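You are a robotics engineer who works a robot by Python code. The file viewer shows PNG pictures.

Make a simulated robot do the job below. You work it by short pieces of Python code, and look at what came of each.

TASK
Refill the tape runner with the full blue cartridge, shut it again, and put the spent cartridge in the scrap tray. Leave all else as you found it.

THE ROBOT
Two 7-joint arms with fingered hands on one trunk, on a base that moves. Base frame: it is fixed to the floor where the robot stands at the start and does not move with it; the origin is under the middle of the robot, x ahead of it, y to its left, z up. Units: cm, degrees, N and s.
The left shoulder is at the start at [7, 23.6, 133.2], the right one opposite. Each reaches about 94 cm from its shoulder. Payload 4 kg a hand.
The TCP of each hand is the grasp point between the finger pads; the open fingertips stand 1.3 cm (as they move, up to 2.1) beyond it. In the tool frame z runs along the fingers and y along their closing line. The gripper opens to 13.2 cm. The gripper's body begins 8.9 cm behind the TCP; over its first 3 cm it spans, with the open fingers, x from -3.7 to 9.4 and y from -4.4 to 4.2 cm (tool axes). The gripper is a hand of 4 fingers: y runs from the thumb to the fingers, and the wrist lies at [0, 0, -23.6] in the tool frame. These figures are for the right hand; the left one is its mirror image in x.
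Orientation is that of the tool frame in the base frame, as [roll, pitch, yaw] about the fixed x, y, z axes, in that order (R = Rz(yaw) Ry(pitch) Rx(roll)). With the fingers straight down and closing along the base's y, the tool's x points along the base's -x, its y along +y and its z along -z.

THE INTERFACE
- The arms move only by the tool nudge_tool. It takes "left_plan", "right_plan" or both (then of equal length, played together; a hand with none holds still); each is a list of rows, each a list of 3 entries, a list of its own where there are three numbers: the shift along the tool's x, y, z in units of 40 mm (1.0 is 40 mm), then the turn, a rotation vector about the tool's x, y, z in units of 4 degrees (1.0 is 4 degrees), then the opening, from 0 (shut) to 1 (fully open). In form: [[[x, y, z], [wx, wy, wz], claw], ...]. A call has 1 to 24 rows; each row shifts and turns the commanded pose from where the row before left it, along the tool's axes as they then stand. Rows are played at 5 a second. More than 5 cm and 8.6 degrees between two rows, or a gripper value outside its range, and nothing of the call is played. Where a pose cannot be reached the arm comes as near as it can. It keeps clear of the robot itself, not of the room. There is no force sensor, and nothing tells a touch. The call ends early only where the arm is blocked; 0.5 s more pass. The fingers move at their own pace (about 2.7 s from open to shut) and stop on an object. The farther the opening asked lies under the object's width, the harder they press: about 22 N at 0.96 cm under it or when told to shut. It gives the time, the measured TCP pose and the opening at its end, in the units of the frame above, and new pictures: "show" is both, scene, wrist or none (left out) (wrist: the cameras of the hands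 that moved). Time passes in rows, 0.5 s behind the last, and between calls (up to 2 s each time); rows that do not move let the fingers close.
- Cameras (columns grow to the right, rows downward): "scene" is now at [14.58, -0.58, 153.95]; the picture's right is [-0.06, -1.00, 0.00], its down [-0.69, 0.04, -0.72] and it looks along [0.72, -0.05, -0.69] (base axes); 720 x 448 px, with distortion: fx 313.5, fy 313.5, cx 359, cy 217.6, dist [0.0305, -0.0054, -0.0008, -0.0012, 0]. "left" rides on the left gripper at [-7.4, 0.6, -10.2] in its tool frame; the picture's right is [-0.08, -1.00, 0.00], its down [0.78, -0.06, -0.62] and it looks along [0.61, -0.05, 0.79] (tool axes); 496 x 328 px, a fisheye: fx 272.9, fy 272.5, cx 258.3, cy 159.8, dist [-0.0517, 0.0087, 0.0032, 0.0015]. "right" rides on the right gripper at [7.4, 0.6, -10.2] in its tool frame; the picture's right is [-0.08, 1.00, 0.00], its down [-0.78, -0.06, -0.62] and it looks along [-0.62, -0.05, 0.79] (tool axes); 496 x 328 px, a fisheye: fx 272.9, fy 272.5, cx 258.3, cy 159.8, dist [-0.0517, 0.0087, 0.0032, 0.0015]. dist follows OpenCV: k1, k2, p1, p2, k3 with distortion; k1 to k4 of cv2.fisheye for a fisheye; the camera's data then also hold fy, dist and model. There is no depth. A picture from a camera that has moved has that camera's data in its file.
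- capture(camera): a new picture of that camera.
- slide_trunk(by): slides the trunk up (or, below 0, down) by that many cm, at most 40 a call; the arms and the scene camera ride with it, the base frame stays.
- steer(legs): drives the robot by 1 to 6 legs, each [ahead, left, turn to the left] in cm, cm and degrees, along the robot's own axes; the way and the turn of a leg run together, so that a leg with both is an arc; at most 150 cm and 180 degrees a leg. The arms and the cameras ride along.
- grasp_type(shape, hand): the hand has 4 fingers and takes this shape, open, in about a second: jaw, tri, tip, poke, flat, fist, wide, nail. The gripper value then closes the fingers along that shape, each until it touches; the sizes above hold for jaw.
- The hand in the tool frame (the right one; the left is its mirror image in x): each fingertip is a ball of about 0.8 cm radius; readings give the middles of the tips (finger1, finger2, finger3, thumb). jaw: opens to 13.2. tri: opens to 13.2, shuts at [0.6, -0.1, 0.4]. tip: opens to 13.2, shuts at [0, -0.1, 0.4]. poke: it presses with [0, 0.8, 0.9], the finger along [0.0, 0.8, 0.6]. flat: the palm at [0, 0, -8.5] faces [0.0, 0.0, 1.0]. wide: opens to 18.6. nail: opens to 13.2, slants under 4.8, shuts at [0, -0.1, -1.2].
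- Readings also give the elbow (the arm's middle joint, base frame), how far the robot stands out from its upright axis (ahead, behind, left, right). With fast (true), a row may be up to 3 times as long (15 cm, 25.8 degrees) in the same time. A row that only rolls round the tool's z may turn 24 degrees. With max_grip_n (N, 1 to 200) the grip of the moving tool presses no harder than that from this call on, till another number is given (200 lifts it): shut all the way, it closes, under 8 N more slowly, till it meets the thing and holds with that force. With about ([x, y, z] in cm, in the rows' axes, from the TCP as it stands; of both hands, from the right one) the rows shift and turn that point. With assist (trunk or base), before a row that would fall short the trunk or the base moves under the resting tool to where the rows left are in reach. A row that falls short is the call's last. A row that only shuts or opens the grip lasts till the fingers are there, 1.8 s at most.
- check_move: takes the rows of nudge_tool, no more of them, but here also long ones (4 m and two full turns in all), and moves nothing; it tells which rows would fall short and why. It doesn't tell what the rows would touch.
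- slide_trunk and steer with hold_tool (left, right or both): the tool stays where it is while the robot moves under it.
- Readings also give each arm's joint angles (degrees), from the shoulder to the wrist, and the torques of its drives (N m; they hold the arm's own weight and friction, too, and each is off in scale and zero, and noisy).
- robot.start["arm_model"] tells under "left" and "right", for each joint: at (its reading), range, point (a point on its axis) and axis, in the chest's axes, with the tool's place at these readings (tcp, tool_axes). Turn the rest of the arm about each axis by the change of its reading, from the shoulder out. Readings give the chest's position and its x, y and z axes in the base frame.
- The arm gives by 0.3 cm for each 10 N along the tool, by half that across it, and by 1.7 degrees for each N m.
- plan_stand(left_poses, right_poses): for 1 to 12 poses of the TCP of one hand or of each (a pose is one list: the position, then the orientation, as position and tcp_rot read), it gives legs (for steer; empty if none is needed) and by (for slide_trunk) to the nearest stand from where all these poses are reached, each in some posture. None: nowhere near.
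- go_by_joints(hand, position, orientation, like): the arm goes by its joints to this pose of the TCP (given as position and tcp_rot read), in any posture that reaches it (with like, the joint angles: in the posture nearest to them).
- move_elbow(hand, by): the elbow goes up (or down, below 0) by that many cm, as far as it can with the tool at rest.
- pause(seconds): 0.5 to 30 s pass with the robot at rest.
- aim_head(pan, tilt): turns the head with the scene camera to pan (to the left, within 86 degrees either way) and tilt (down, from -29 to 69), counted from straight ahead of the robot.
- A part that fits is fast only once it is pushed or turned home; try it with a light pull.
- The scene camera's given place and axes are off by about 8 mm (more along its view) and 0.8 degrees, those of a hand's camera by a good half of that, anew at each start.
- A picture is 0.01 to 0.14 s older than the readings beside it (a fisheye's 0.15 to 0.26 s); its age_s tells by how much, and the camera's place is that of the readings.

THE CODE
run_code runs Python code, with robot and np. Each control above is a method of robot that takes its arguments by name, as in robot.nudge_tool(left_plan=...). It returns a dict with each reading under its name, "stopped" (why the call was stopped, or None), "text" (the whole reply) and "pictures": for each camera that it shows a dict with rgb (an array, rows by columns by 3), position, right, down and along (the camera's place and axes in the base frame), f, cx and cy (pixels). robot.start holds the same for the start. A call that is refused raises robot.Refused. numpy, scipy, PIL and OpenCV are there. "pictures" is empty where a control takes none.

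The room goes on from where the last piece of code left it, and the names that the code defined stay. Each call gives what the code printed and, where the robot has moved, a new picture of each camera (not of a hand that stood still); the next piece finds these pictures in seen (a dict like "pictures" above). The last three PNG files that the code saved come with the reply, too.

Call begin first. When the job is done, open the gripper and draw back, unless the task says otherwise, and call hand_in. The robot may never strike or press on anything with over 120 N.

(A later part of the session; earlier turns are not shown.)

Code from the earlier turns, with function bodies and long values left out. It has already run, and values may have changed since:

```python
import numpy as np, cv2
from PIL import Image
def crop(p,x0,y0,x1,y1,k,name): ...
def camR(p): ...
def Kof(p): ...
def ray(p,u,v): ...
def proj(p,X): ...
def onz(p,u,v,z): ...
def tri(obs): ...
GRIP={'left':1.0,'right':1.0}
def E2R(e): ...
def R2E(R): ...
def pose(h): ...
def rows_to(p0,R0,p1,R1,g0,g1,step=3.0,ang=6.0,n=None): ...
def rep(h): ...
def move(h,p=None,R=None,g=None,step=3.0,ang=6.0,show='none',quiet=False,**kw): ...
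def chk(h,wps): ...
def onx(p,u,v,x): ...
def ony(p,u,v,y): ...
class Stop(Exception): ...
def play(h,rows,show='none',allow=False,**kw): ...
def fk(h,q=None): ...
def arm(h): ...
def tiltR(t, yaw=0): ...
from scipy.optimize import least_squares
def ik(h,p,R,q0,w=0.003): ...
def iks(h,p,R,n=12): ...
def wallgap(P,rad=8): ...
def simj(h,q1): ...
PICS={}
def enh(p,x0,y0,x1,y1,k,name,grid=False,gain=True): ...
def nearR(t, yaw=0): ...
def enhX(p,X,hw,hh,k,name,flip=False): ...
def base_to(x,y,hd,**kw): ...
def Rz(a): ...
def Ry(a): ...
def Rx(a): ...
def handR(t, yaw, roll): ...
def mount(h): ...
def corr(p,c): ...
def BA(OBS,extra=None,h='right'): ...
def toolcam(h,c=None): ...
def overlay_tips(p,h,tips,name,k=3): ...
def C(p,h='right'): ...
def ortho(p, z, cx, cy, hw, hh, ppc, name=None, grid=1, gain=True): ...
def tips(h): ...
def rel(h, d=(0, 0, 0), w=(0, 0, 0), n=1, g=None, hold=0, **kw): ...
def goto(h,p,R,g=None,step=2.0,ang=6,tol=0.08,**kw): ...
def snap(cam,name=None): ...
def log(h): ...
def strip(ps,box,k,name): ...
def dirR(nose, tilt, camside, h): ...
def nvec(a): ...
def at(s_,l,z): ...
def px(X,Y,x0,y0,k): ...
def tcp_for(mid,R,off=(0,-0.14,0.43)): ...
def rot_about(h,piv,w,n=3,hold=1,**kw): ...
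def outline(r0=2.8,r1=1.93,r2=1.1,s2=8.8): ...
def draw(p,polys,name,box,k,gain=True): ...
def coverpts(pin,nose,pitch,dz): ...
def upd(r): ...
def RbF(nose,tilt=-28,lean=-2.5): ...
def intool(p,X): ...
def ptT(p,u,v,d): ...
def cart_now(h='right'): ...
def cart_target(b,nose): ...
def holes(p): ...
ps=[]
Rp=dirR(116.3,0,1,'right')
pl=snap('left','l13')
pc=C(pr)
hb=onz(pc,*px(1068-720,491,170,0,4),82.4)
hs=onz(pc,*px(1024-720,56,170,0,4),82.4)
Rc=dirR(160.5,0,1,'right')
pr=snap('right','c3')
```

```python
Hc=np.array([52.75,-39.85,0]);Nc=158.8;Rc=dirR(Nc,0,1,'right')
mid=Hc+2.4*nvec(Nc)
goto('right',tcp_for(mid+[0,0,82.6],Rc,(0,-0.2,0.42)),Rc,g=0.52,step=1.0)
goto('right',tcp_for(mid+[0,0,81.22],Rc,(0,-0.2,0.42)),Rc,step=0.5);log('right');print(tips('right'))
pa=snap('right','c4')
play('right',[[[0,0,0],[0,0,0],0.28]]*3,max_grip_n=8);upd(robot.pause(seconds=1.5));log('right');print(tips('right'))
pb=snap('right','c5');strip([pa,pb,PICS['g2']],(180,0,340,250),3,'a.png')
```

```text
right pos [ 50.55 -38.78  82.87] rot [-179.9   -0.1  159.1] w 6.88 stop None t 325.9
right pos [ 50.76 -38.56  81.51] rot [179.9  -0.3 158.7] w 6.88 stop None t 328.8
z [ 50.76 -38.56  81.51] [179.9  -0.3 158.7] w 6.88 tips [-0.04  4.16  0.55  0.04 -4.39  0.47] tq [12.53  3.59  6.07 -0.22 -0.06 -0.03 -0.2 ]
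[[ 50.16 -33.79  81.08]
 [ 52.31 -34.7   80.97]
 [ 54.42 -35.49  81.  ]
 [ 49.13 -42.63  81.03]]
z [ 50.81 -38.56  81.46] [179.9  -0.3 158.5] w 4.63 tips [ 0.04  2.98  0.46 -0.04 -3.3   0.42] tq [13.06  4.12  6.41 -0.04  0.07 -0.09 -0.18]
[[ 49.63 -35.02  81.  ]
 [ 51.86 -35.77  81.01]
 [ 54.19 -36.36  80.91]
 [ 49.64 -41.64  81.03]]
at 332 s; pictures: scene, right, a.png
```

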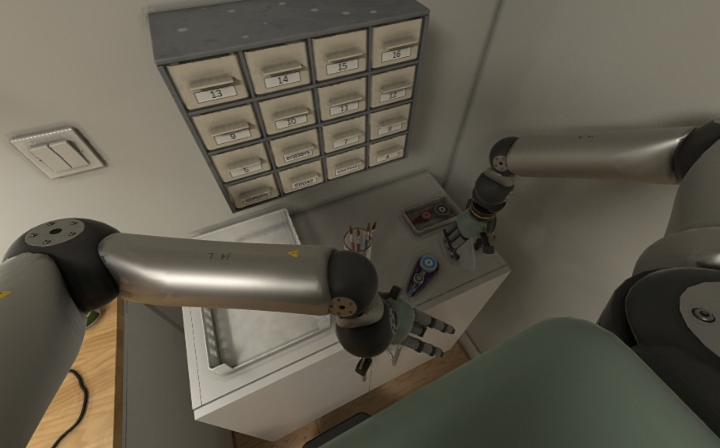

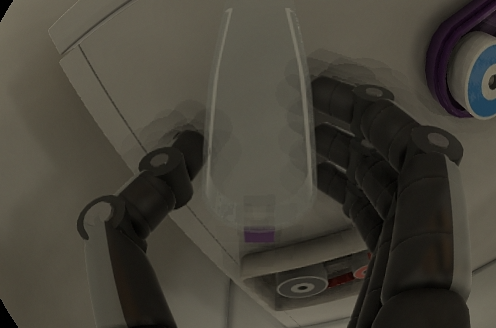

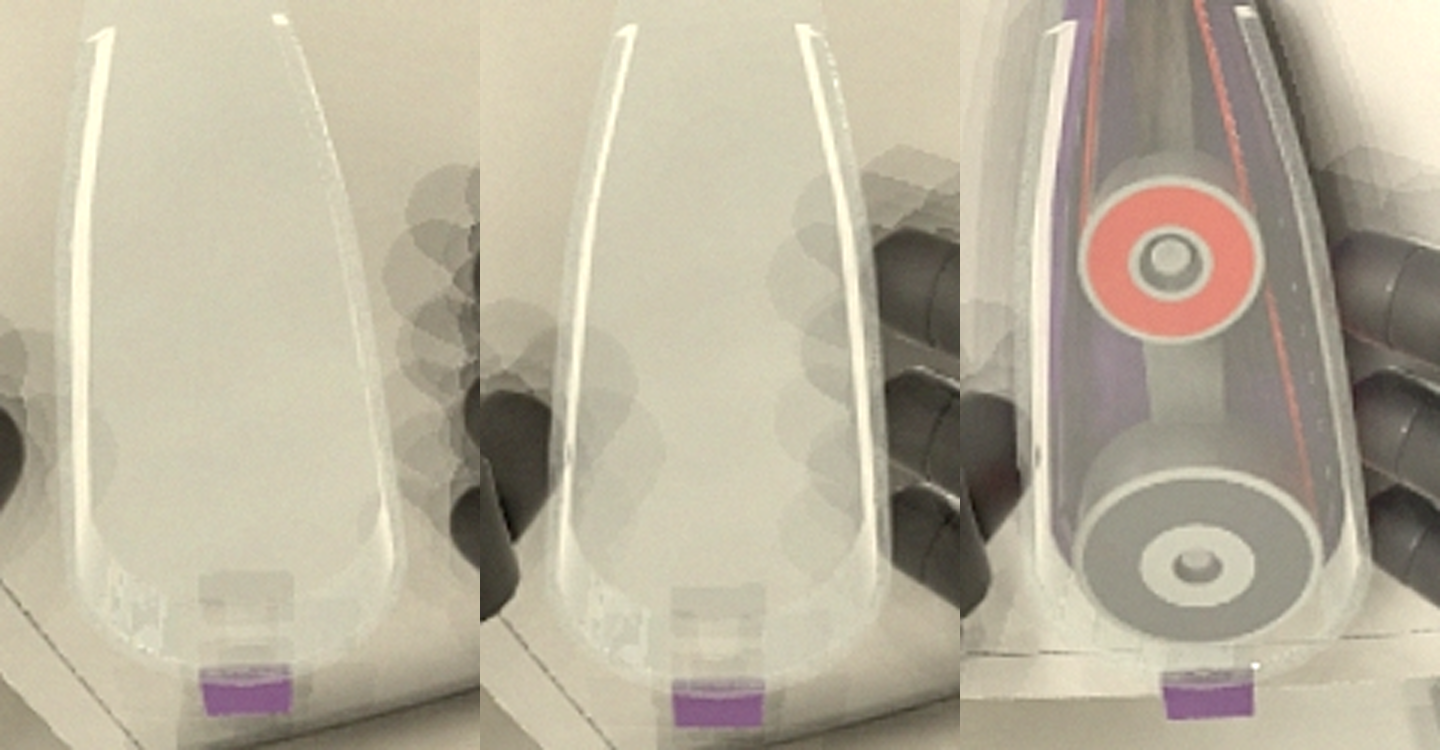

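```python
rel('right',[0,0,1.0],n=2);rel('right',[0,0,4.5],n=3,hold=2);log('right')
pb=snap('right','c6')
def two(p):
    return np.vstack([draw(p,[],None,(200,0,310,30),12),draw(p,[],None,(205,216,315,248),12)])
Image.fromarray(two(PICS['g2'])).save('a.png');Image.fromarray(two(pb)).save('b.png')
```

```text
z [ 50.52 -38.7   87.16] [179.9  -0.2 159. ] w 4.63 tips [ 0.04  2.98  0.46 -0.04 -3.3   0.42] tq [11.99  2.18  6.92 -0.26  0.11 -0.06 -0.19]
at 334 s; pictures: scene, right, a.png, b.png
```

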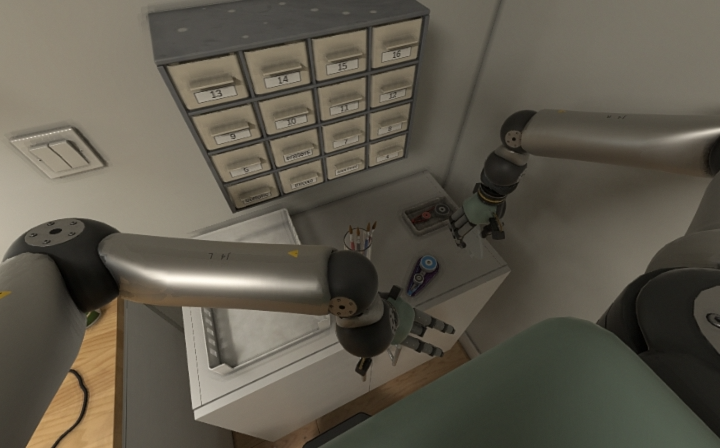

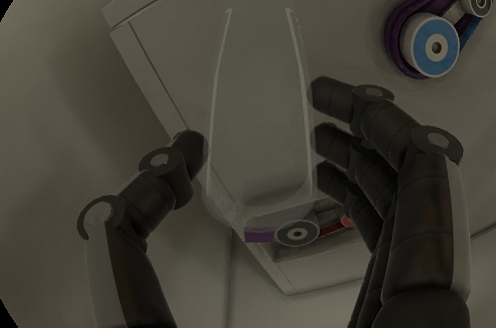

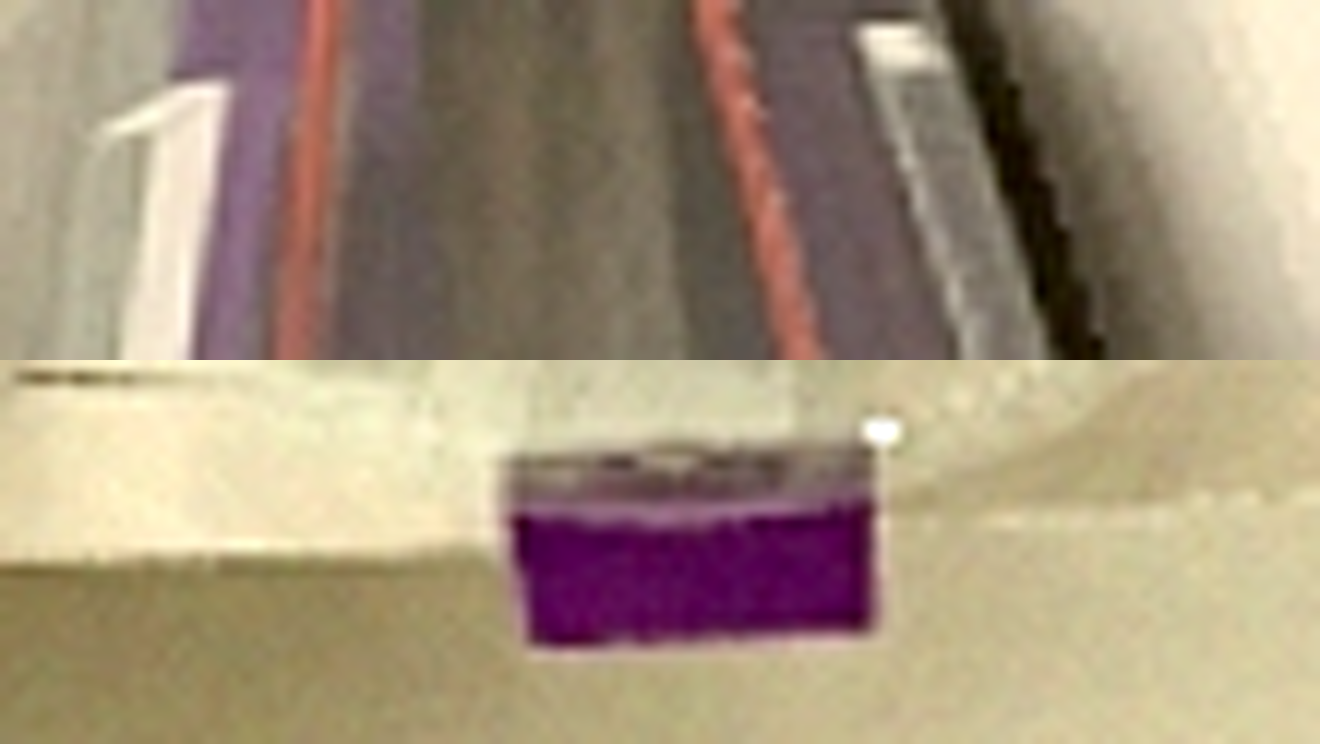

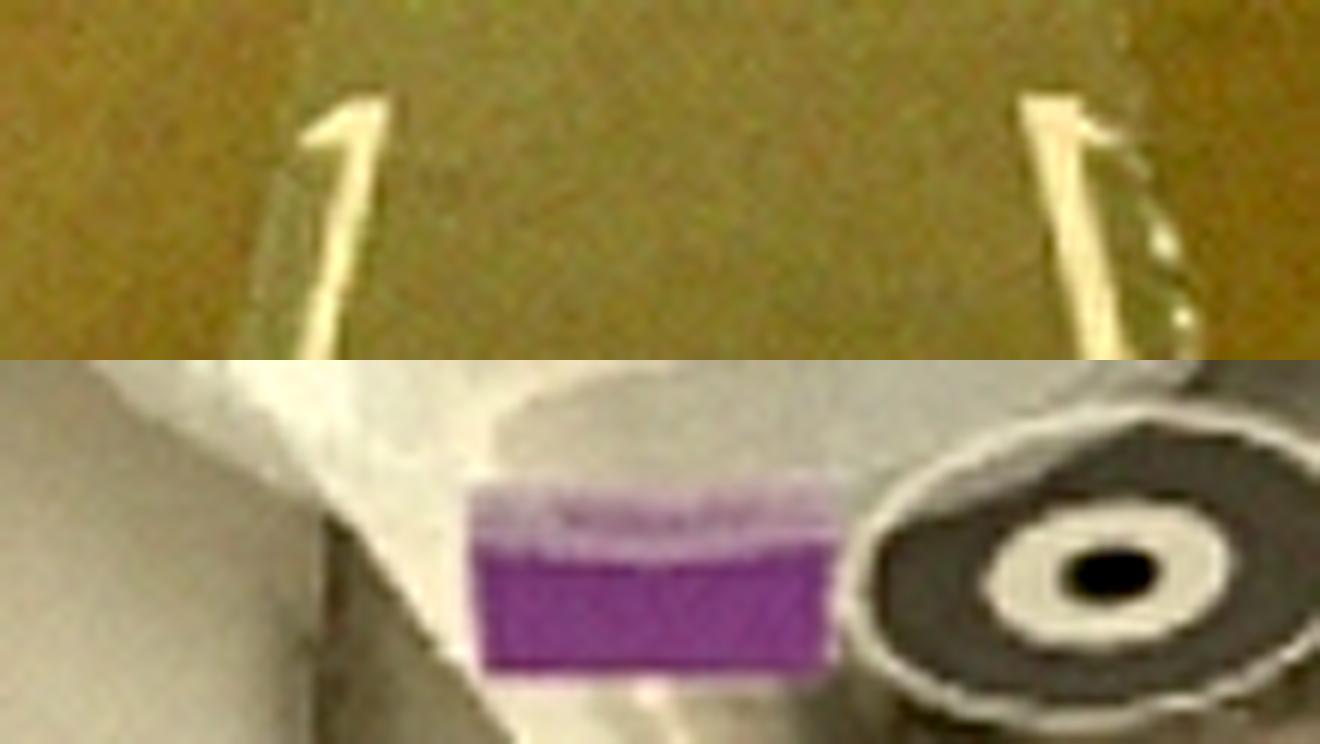

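```python
g2=C(PICS['g2'])
Hb=onz(g2,*px(557,753,120,0,4),82.4);Hs=onz(g2,*px(522,349,120,0,4),82.4)
f=(Hs-Hb)/np.linalg.norm(Hs-Hb);A=np.array([f,np.cross([0,0,1.],f),[0,0,1.]]).T
Fg=[onz(g2,*px(232,83,200,0,12),80.9),onz(g2,*px(857,25,200,0,12),80.9),onz(g2,*px(529,288,205,216,12),82.6),onz(g2,*px(873,271,205,216,12),82.6)]
FM=np.array([A.T@(x-Hb) for x in Fg]);print(FM,np.linalg.norm(Hs-Hb))
c5=PICS['c5'];c5c=C(c5)
uv=[px(391,97,200,0,12),px(1019,93,200,0,12),px(484,317,205,216,12),px(828,314,205,216,12)]
def res(z):
    R=Rz(z[3])@Ry(z[4])@Rx(z[5]);return np.r_[(proj(c5c,FM@R.T+z[:3])-uv).ravel(),z[4]/1.0,z[5]/1.0,(z[2]-81.5)/0.2]
o=least_squares(res,[52.8,-39.7,81.5,156,0,0]);print(o.x,o.fun)
Pc,Rc5=c5['tcp'];kB=Rc5.T@(o.x[:3]-Pc);kR=Rc5.T@Rz(o.x[3])@Ry(o.x[4])@Rx(o.x[5]);print(kB,kR)
def cover_target(b,nose):
    R=Rz(nose)@kR.T;return np.array(b)-R@kB,R
def cover_now():
    P,R=pose('right');return P+R@kB,R2E(R@kR)
HB=np.array([51.12,-26.9]);NOSE=116.25
P1,R1=cover_target([*HB,86.5],NOSE);print(P1,R2E(R1))
move('right',[50.3,-32,87.5],dirR(138,0,1,'right'),step=1.5,ang=5)
goto('right',P1,R1,step=1.5,ang=5)
P1,R1=cover_target([*HB,84.3],NOSE);goto('right',P1,R1,step=0.8);print(cover_now())
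pr=snap('right','k1');enh(pr,170,0,350,250,4.5,'a.png',True)
pl=snap('left');enhX(pl,at(3,0,82),60,55,8,'b.png')
```

```text
[[ 8.62  1.08 -1.5 ]
 [ 8.65 -1.03 -1.5 ]
 [-4.25  0.89  0.2 ]
 [-4.21 -0.87  0.2 ]] 5.436599013472776
[ 53.04 -39.83  81.56 154.02   0.04  -0.02] [ 0.11  0.3  -0.04 -0.26 -0.02  0.03 -0.05 -0.13  0.04 -0.02  0.32]
[-2.54 -0.37 -0.12] [[ 1.    0.08  0.01]
 [ 0.08 -1.    0.  ]
 [ 0.01 -0.   -1.  ]]
[ 50.14 -24.53  86.4 ] [179.91  -0.34 120.73]
right pos [ 50.59 -32.13  87.44] rot [179.9  -0.1 137.7] w 4.63 stop None t 335.1
right pos [ 50.19 -24.49  86.38] rot [-179.9   -0.5  121.1] w 4.6 stop None t 337.2
right pos [ 50.19 -24.41  84.06] rot [179.9  -0.7 120.6] w 4.6 stop None t 340.2
(array([ 51.17, -26.79,  84.15]), array([  0.01,  -0.36, 116.12]))
b.png origin 195 69 k 8
at 340 s; pictures: scene, right, a.png, b.png
```

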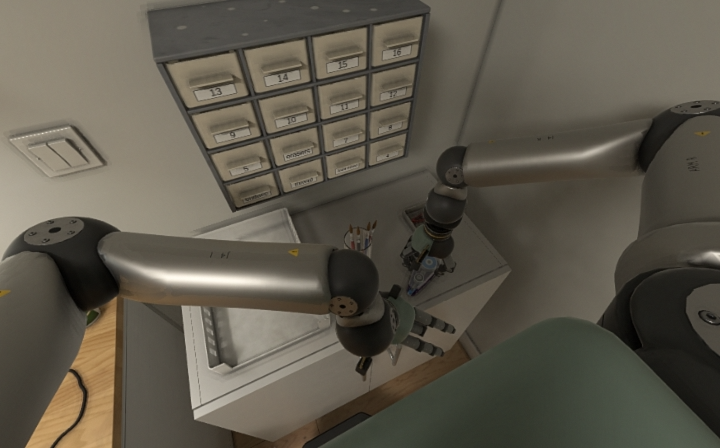

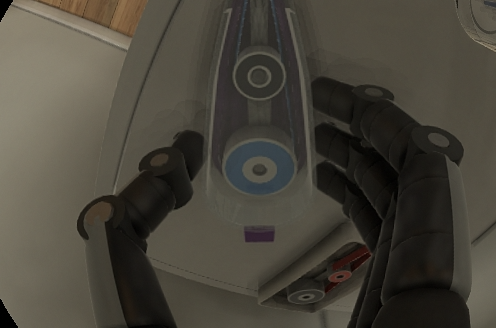

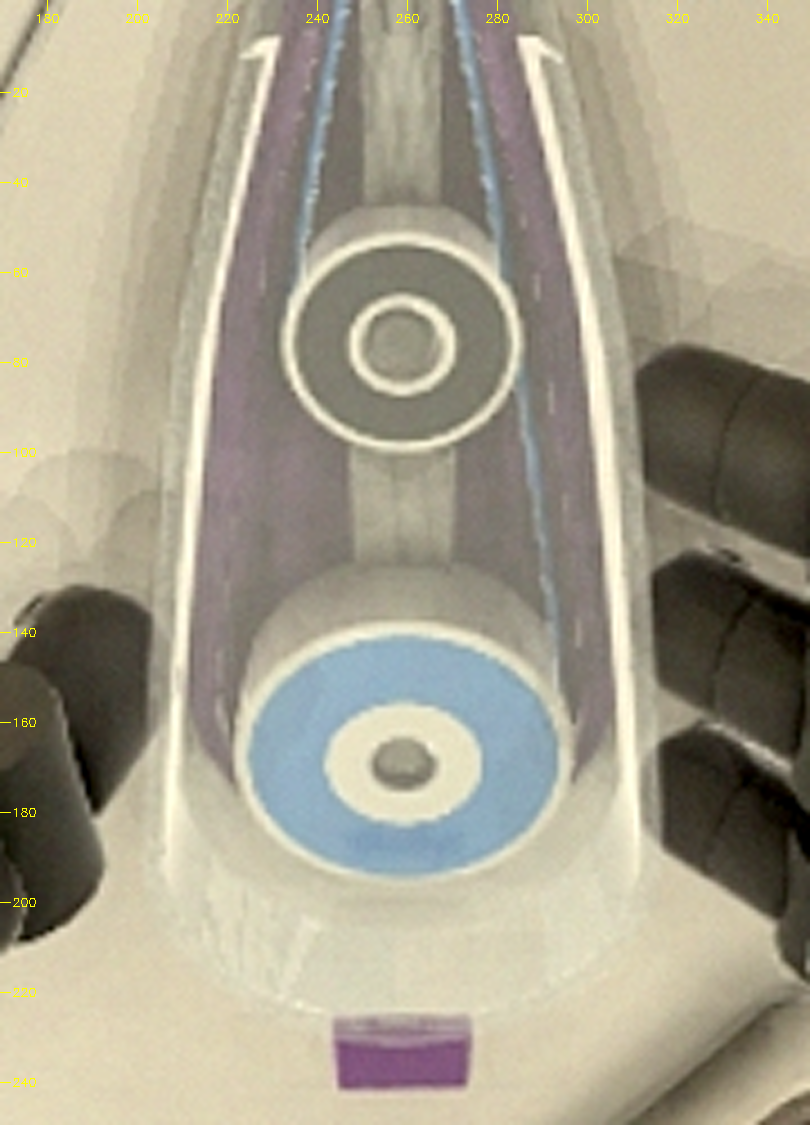

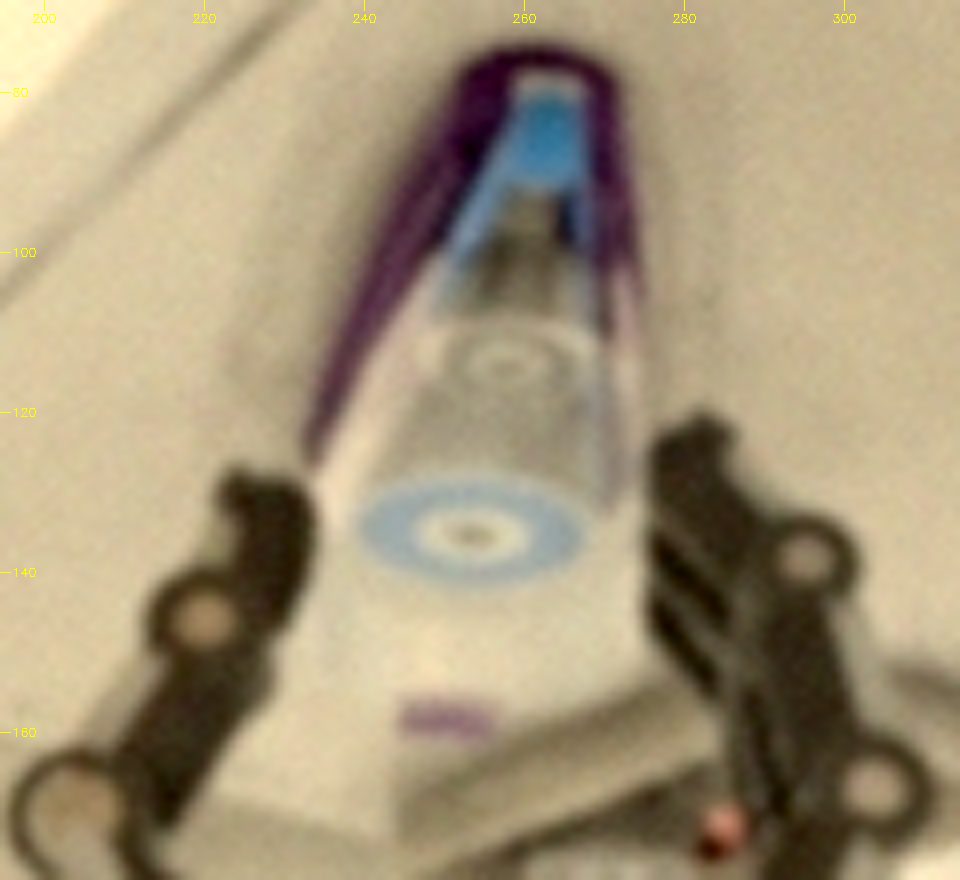

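```python
def offs(p,b,s_):
    pc=C(p);P,R=p['tcp']
    hb=onz(pc,*b,82.4);hs=onz(pc,*s_,82.4);d=np.linalg.norm(hs-hb)
    zc=pc['position'][2];z=zc-(zc-82.4)*5.42/d
    out=[]
    for zz in (82.4,z):
        hb=onz(pc,*b,zz);hs=onz(pc,*s_,zz);cb=P+R@kB;cs=cb+R@kR@np.array([5.42,0,0])
        n=nvec(NOSE);l=nvec(NOSE-90)
        print('z',round(zz,2),'big: along %.3f side %.3f'%((hb-cb)@n,(hb-cb)@l),'small: along %.3f side %.3f'%((hs-cs)@n,(hs-cs)@l),'gap %.2f'%(cb[2]-zz))
offs(pr,px(404,764,170,0,4.5),px(402,344,170,0,4.5))
rel('right',[0,0,-1.0],n=3,hold=2);log('right')
pr=snap('right','k2');enh(pr,170,0,350,250,4.5,'a.png',True)
```

```text
z 82.4 big: along -0.020 side 0.069 small: along -0.133 side 0.054 gap 1.75
z 82.16 big: along -0.221 side 0.068 small: along -0.221 side 0.054 gap 1.99
z [ 49.98 -24.49  83.17] [180.   -0.6 120.7] w 4.6 tips [-0.07  2.99  0.66 -0.04 -3.3   0.42] tq [13.8   3.05  6.37  1.16  0.17 -0.08 -0.17]
at 341 s; pictures: scene, right, a.png
```

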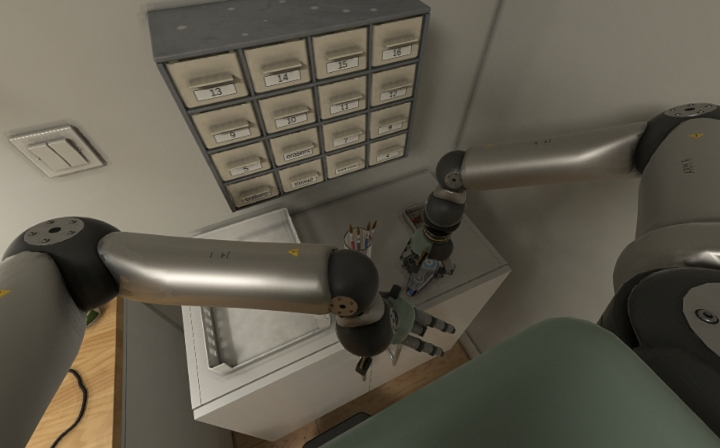

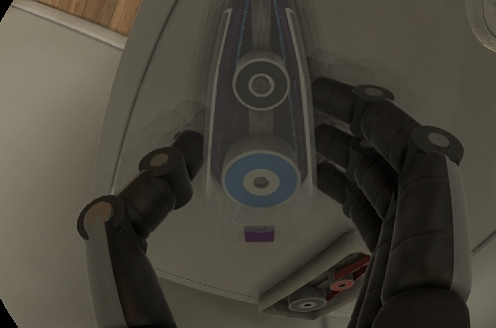

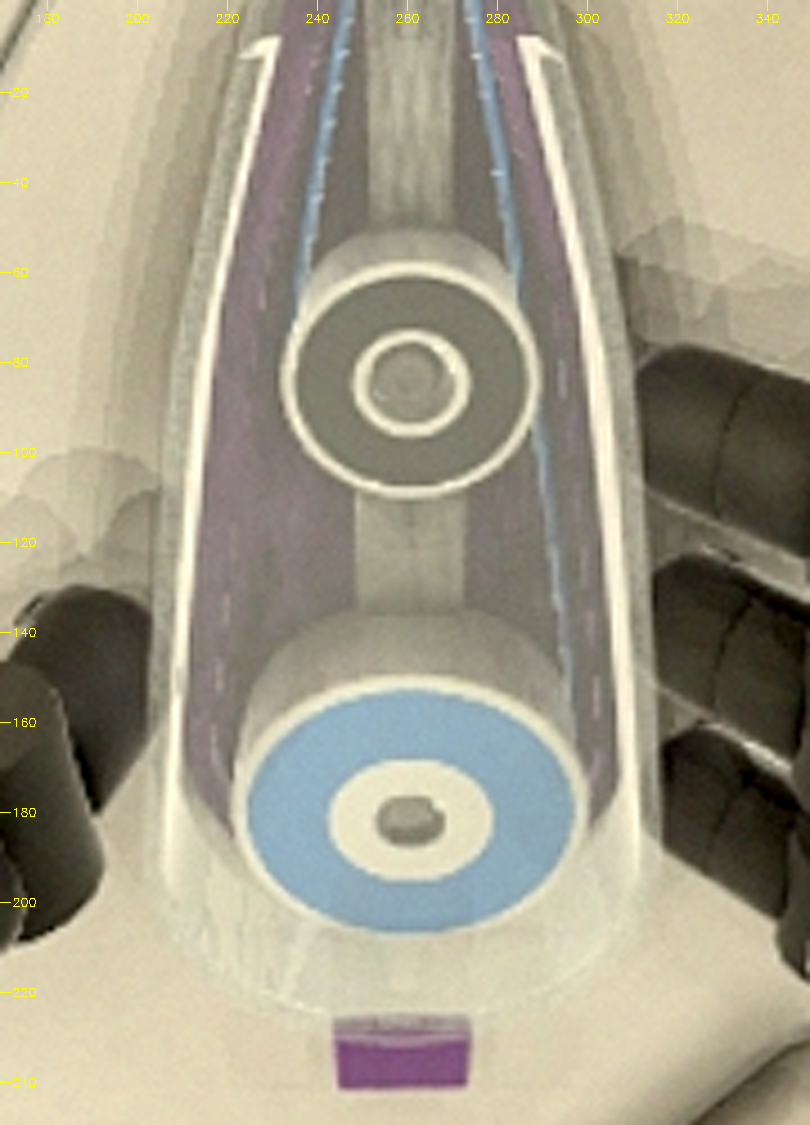

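```python
def circ_center(p,uv0,r,z,col=None):
    # centre of a reel from the inner edge of its white rim, in a top-down view
    pc=C(p);c=onz(pc,*uv0,z);g=np.asarray(p['rgb']).astype('float32')[:,:,0]
    for it in range(3):
        pts=[]
        for a in np.linspace(0,2*np.pi,60,endpoint=False):
            rr=np.linspace(r-0.17,r+0.17,35);P=c+np.outer(rr,[np.cos(a),np.sin(a),0]);uv=proj(pc,P).astype('float32')
            v=cv2.remap(g,uv[:,:1],uv[:,1:],cv2.INTER_CUBIC).ravel();d=np.gradient(cv2.GaussianBlur(v.reshape(-1,1),(1,7),1.5).ravel());pts.append(P[np.argmax(d)][:2])
        pts=np.array(pts);o=least_squares(lambda x:np.hypot(*(pts-x[:2]).T)-x[2],[c[0],c[1],r],loss='soft_l1',f_scale=0.02);c=np.array([o.x[0],o.x[1],z]);r=o.x[2]
    return proj(pc,c)[0],r
b,rb=circ_center(pr,px(411,821,170,0,4.5),1.9,82.4);s2_,rs=circ_center(pr,px(412,383,170,0,4.5),1.05,82.4);print(b,rb,s2_,rs)
offs(pr,b,s2_)
b0,rb0=circ_center(PICS['g2'],px(557,753,120,0,4),1.9,82.4);s0,rs0=circ_center(PICS['g2'],px(522,349,120,0,4),1.05,82.4);print(b0,px(557,753,120,0,4),rb0,s0,px(522,349,120,0,4),rs0)
```

```text
[260.79 182.33] 1.9161208743409346 [260.92  84.98] 1.0804488317881036
z 82.4 big: along -0.109 side 0.234 small: along -0.108 side 0.232 gap 0.86
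z 82.4 big: along -0.108 side 0.234 small: along -0.108 side 0.232 gap 0.86
[258.74 188.94] (258.75, 187.75) 1.9385118400265562 [249.66  87.47] (250.0, 86.75) 1.0947247022246525
at 341 s; pictures: none, as the robot has not moved
```

```python
def measure():
    global b,s2_
    p=snap('right');P,R=p['tcp'];pc=C(p)
    cb=P+R@kB;cs=cb+R@kR@np.array([5.42,0,0]);cb0=cb.copy();cb0[2]=82.4;cs0=cs.copy();cs0[2]=82.4
    b,rb=circ_center(p,proj(pc,cb0)[0],1.92,82.4);s2_,rs=circ_center(p,proj(pc,cs0)[0],1.08,82.4)
    print('radii %.3f %.3f'%(rb,rs));offs(p,b,s2_);return p
rel('right',0.2*nvec(NOSE-90)-0.04*nvec(NOSE)+[0,0,-0.15],hold=2);log('right');pr=measure()
enh(pr,170,0,350,250,4.5,'a.png',True)
```

```text
z [ 50.23 -24.41  83.03] [-180.    -0.7  120.6] w 4.6 tips [-0.07  2.99  0.66 -0.04 -3.3   0.42] tq [14.25  2.19  6.47  1.11 -0.01 -0.15 -0.14]
radii 1.918 1.082
z 82.4 big: along -0.142 side -0.041 small: along -0.135 side -0.046 gap 0.72
z 82.41 big: along -0.131 side -0.041 small: along -0.130 side -0.046 gap 0.70
at 342 s; pictures: scene, a.png
```

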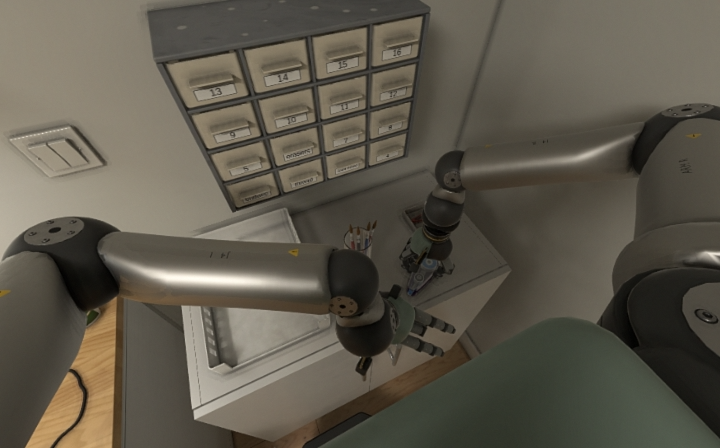

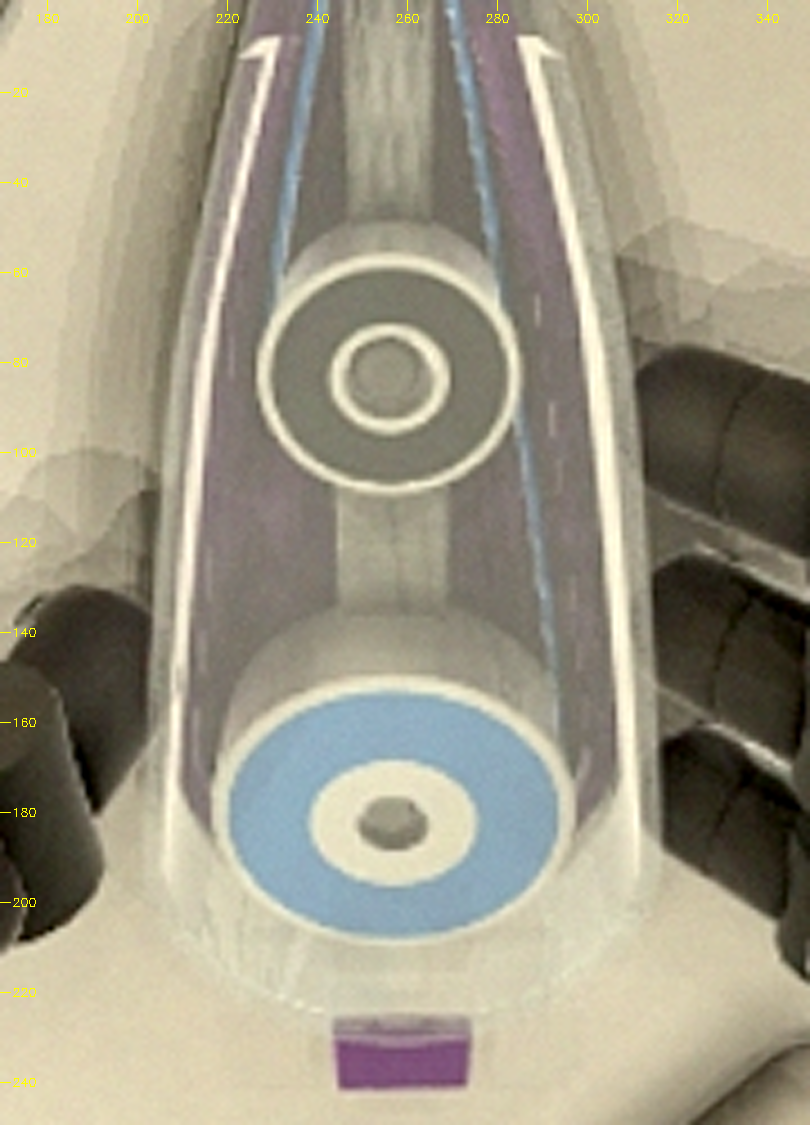

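```python
rel('right',0.02*nvec(NOSE-90)*-1-0.08*nvec(NOSE)+[0,0,-0.2],hold=2);log('right');pr=measure()
for dz in (0.2,0.2,0.15):
    rel('right',[0,0,-dz],hold=2);log('right');pr=measure()
enh(pr,170,0,350,250,4.5,'a.png',True);pl=snap('left');enhX(pl,at(3,0,82),60,55,8,'b.png')
```

```text
z [ 50.29 -24.51  82.97] [-180.    -0.6  120.7] w 4.6 tips [-0.07  2.99  0.66 -0.04 -3.3   0.42] tq [13.99  2.83  6.15  1.2   0.06 -0.08 -0.14]
radii 1.942 1.092
z 82.4 big: along -0.088 side -0.084 small: along -0.010 side -0.078 gap 0.66
z 82.55 big: along 0.048 side -0.082 small: along 0.048 side -0.076 gap 0.51
z [ 50.29 -24.5   82.83] [-180.    -0.6  120.6] w 4.63 tips [ 0.05  2.99  0.51 -0.04 -3.3   0.42] tq [13.34  2.03  5.73  0.49 -0.07 -0.08 -0.16]
radii 1.914 1.078
z 82.4 big: along 0.080 side -0.044 small: along 0.070 side -0.048 gap 0.52
z 82.38 big: along 0.063 side -0.044 small: along 0.063 side -0.048 gap 0.54
z [ 50.31 -24.48  82.78] [-179.9   -0.6  120.6] w 4.63 tips [ 0.05  2.99  0.51 -0.04 -3.3   0.42] tq [13.05  1.97  5.63  0.42  0.22 -0.04 -0.15]
radii 1.904 1.072
z 82.4 big: along 0.110 side -0.033 small: along 0.080 side -0.033 gap 0.47
z 82.34 big: along 0.057 side -0.034 small: along 0.057 side -0.034 gap 0.53
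z [ 50.32 -24.39  82.36] [-179.9   -0.6  120.6] w 4.63 tips [ 0.05  2.99  0.51 -0.04 -3.3   0.42] tq [12.27  2.3   5.15  0.19  0.29 -0.3  -0.23]
radii 1.925 1.087
z 82.4 big: along -0.155 side -0.034 small: along -0.126 side -0.036 gap 0.05
z 82.45 big: along -0.105 side -0.033 small: along -0.105 side -0.035 gap 0.00
b.png origin 195 69 k 8
at 345 s; pictures: scene, right, a.png, b.png
```

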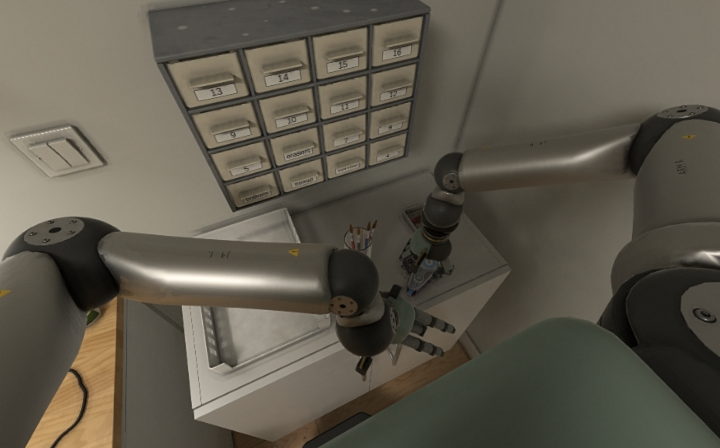

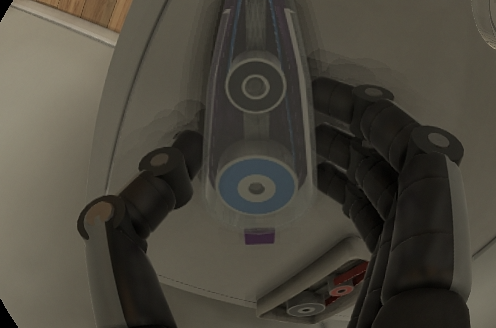

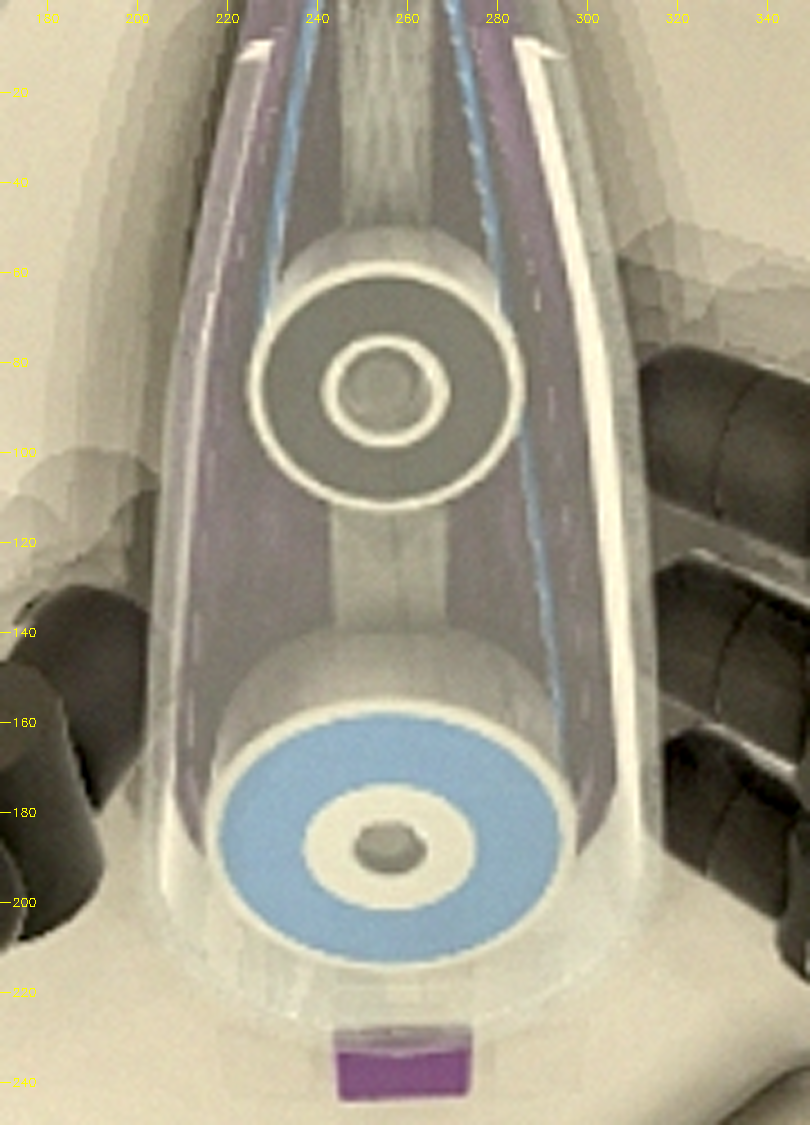

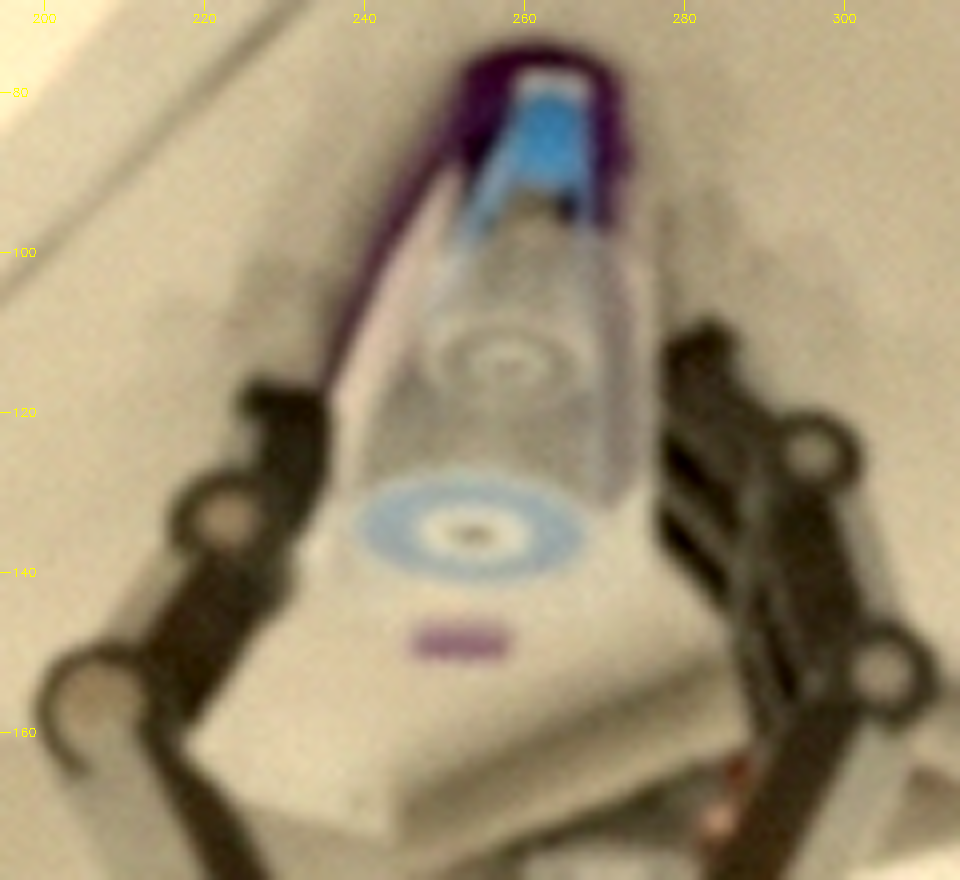

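```python
pk=pr
rel('right',[0,0,0.45],n=2,hold=2);log('right');pr=measure()
def rview(p,c,nose,z,ppc=70,s0=-1,s1=9.6,hw=3.4):
    n=nvec(nose);l=nvec(nose-90);W=int(2*hw*ppc);Hh=int((s1-s0)*ppc)
    ll=-hw+(np.arange(W)+0.5)/ppc;ss=s1-(np.arange(Hh)+0.5)/ppc
    SS,LL=np.meshgrid(ss,ll,indexing='ij');P=np.array([c[0],c[1],z])+SS.reshape(-1,1)*n+LL.reshape(-1,1)*l
    uv=proj(C(p),P).astype('float32')
    a=cv2.remap(np.asarray(p['rgb']).astype('float32'),uv[:,0].reshape(Hh,W),uv[:,1].reshape(Hh,W),cv2.INTER_CUBIC)
    a=np.ascontiguousarray((np.clip((a-15)/(np.percentile(a,98)-15),0,1)*255).astype('uint8'))
    for x in np.arange(-3,3.1,1):
        for y in np.arange(np.ceil(s0),s1,1): cv2.circle(a,(int((x+hw)*ppc),int((s1-y)*ppc)),1,(0,255,0),-1)
    return a
def hubs(p):
    pc=C(p);hb=onz(pc,*b,82.4);hs=onz(pc,*s2_,82.4);return hb,np.degrees(np.arctan2(*(hs-hb)[1::-1]))
hb,nn=hubs(pr)
Image.fromarray(np.hstack([rview(PICS['g2'],Hb,np.degrees(np.arctan2(f[1],f[0])),80.9),rview(pk,hb,nn,80.9),rview(pr,hb,nn,80.9)])).save('a.png')
Image.fromarray(two(pr)).save('b.png')
```

```text
z [ 50.31 -24.49  82.66] [-180.    -0.6  120.6] w 4.64 tips [ 0.05  2.99  0.51 -0.04 -3.3   0.42] tq [13.82  3.36  6.34  1.24  0.28 -0.16 -0.22]
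radii 1.930 1.088
z 82.4 big: along -0.049 side -0.138 small: along -0.003 side -0.149 gap 0.35
z 82.49 big: along 0.031 side -0.137 small: along 0.031 side -0.148 gap 0.27
at 346 s; pictures: scene, a.png, b.png
```

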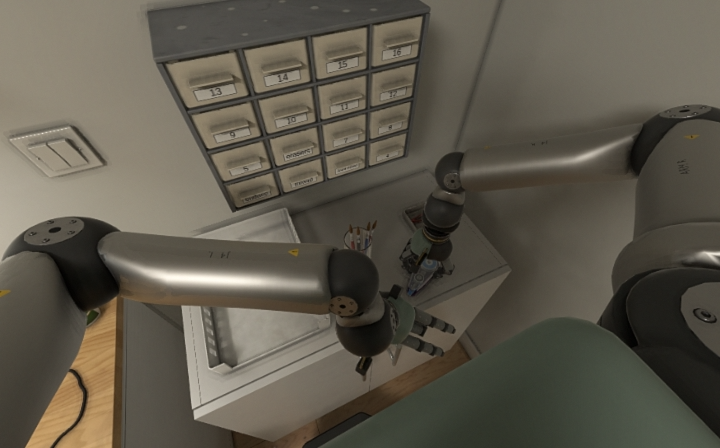

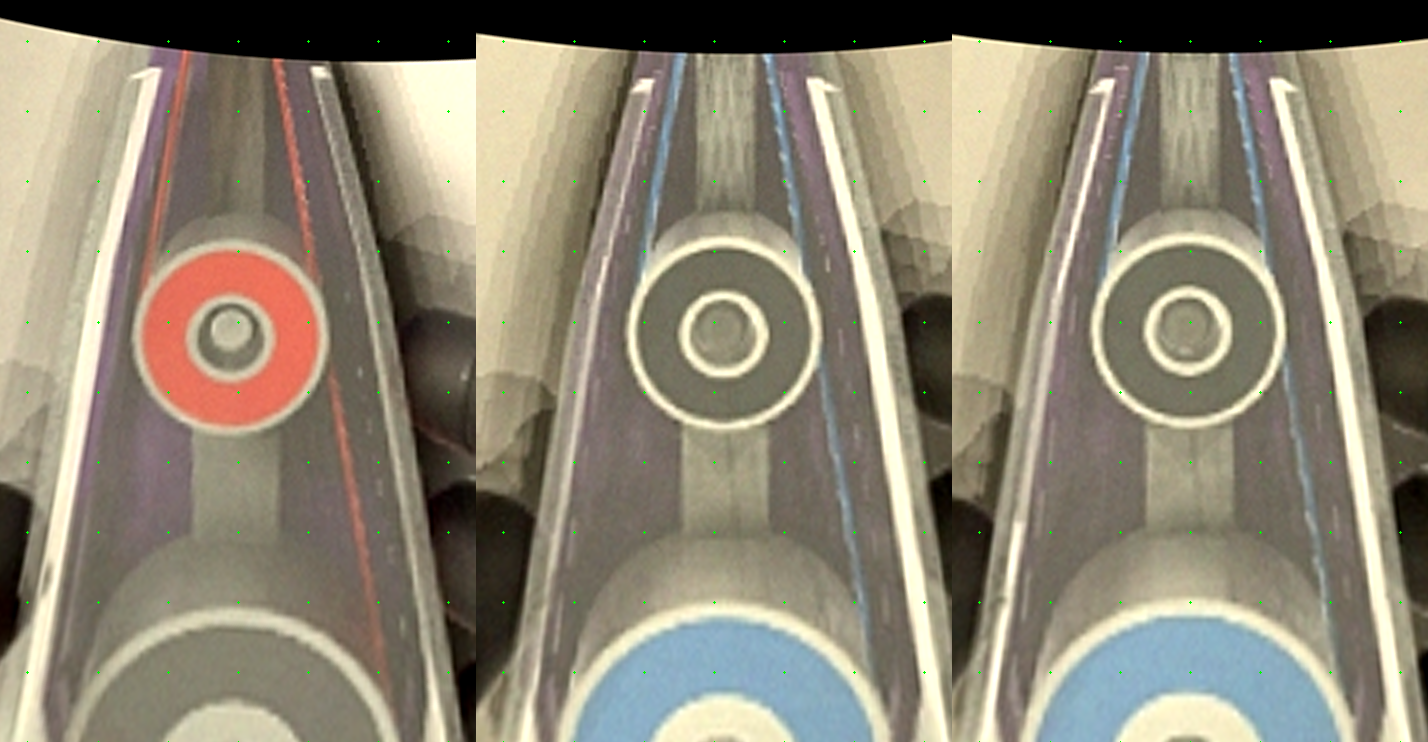

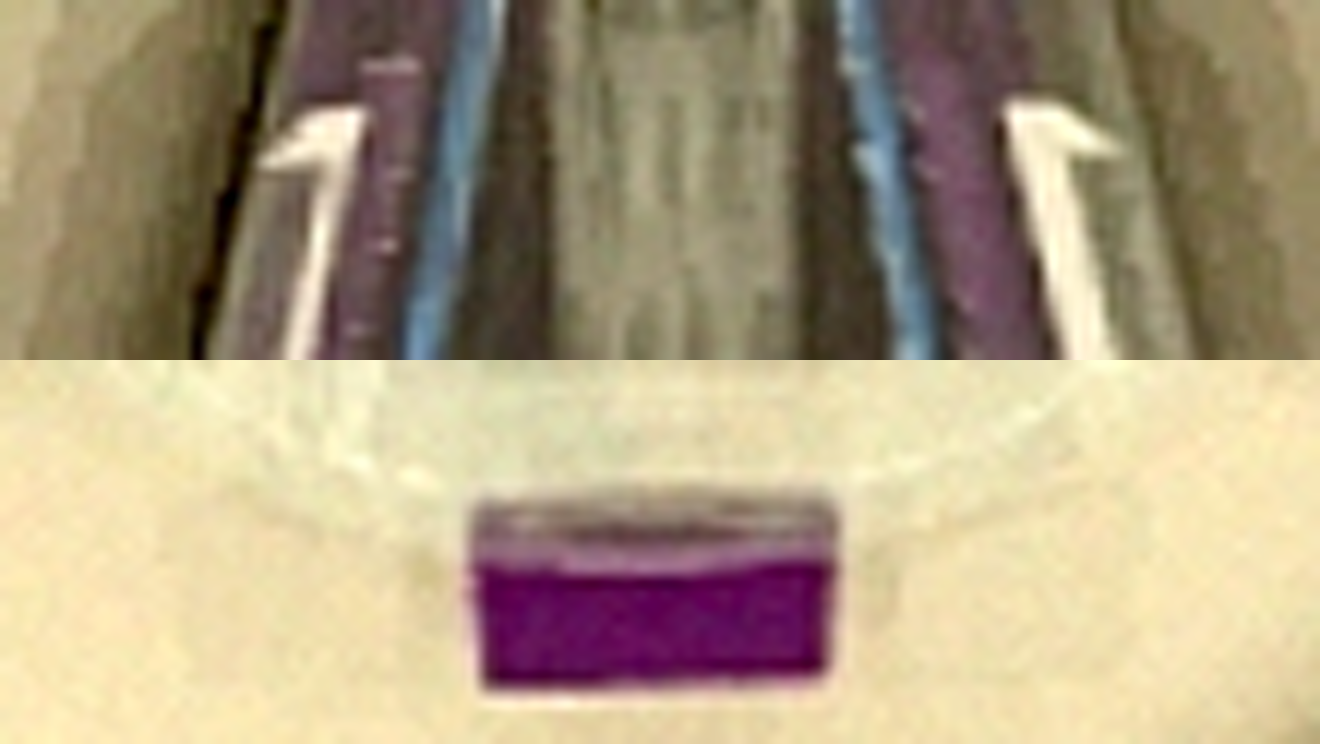

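```python
def two2(p): return np.vstack([draw(p,[],None,(200,0,310,30),12),draw(p,[],None,(200,130,320,160),11)])
rel('right',-0.1*nvec(NOSE-90)+0.06*nvec(NOSE),hold=2);log('right');pr=measure()
Image.fromarray(two2(pr)).save('a.png')
```

```text
z [ 50.16 -24.48  82.78] [180.   -0.6 120.7] w 4.6 tips [ 0.05  2.99  0.51 -0.04 -3.3   0.42] tq [13.65  3.32  6.18  1.13  0.16 -0.14 -0.13]
radii 1.942 1.094
z 82.4 big: along -0.164 side -0.139 small: along -0.084 side -0.142 gap 0.47
z 82.55 big: along -0.025 side -0.138 small: along -0.025 side -0.141 gap 0.32
at 347 s; pictures: scene, a.png
```

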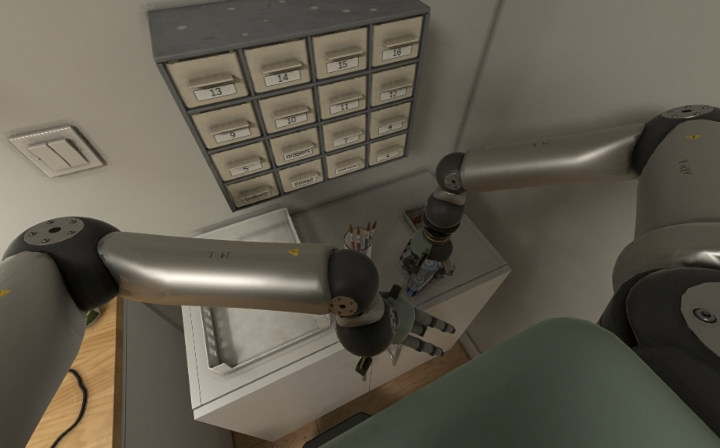

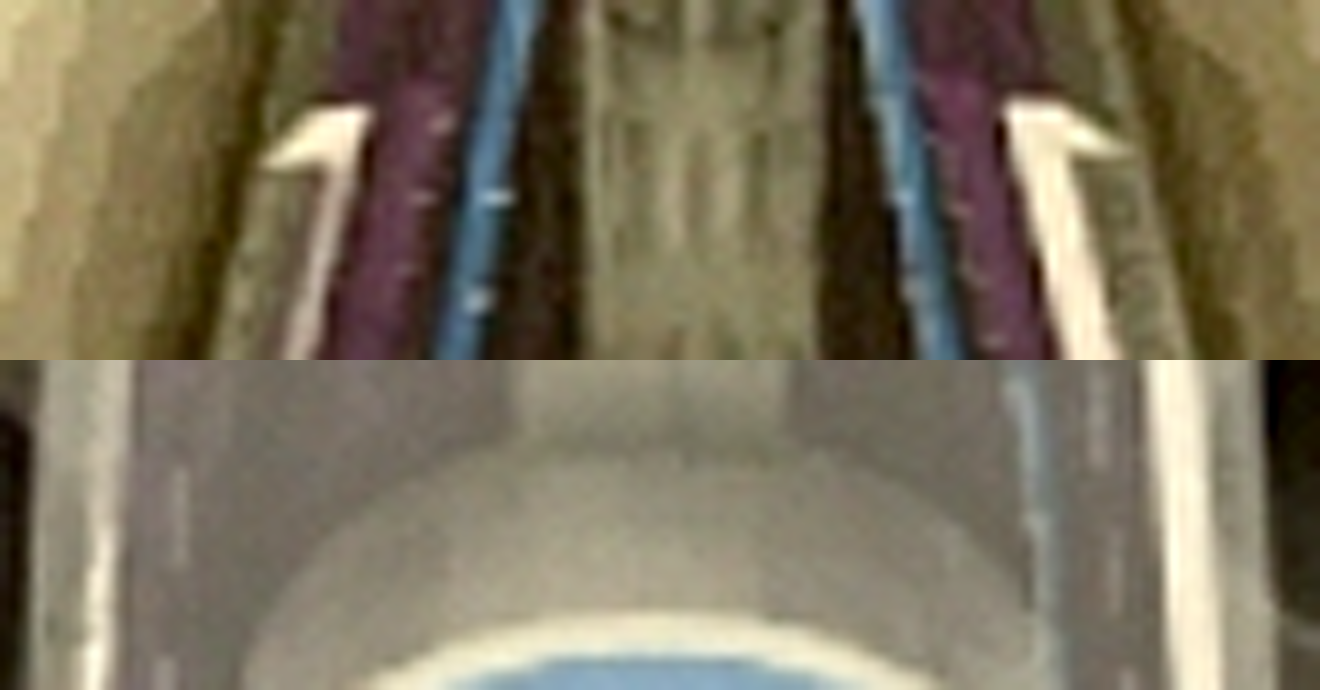

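```python
ims=[]
for dz in (0.25,0.25,0.15):
    rel('right',[0,0,-dz],hold=2);log('right');pr=snap('right');ims.append(draw(pr,[],None,(200,0,310,20),12));ims.append(draw(pr,[],None,(205,222,315,248),12)[::2])
Image.fromarray(np.vstack(ims)).save('a.png')
enh(pr,170,0,350,250,4.5,'b.png',True)
```

```text
z [ 50.1  -24.4   82.47] [180.   -0.6 120.6] w 4.6 tips [ 0.05  2.99  0.51 -0.04 -3.3   0.42] tq [13.68  2.18  6.58  0.85  0.06 -0.02 -0.14]
z [ 50.05 -24.5   82.29] [179.9  -0.6 120.7] w 4.6 tips [ 0.05  2.99  0.51 -0.04 -3.3   0.42] tq [12.69  3.27  5.64  0.91  0.07 -0.17 -0.23]
z [ 50.04 -24.5   82.24] [179.8  -0.6 120.7] w 4.6 tips [ 0.05  2.99  0.51  0.01 -3.44  0.42] tq [12.8   3.57  5.22  0.62  0.02 -0.2  -0.17]
at 349 s; pictures: scene, right, a.png, b.png
```

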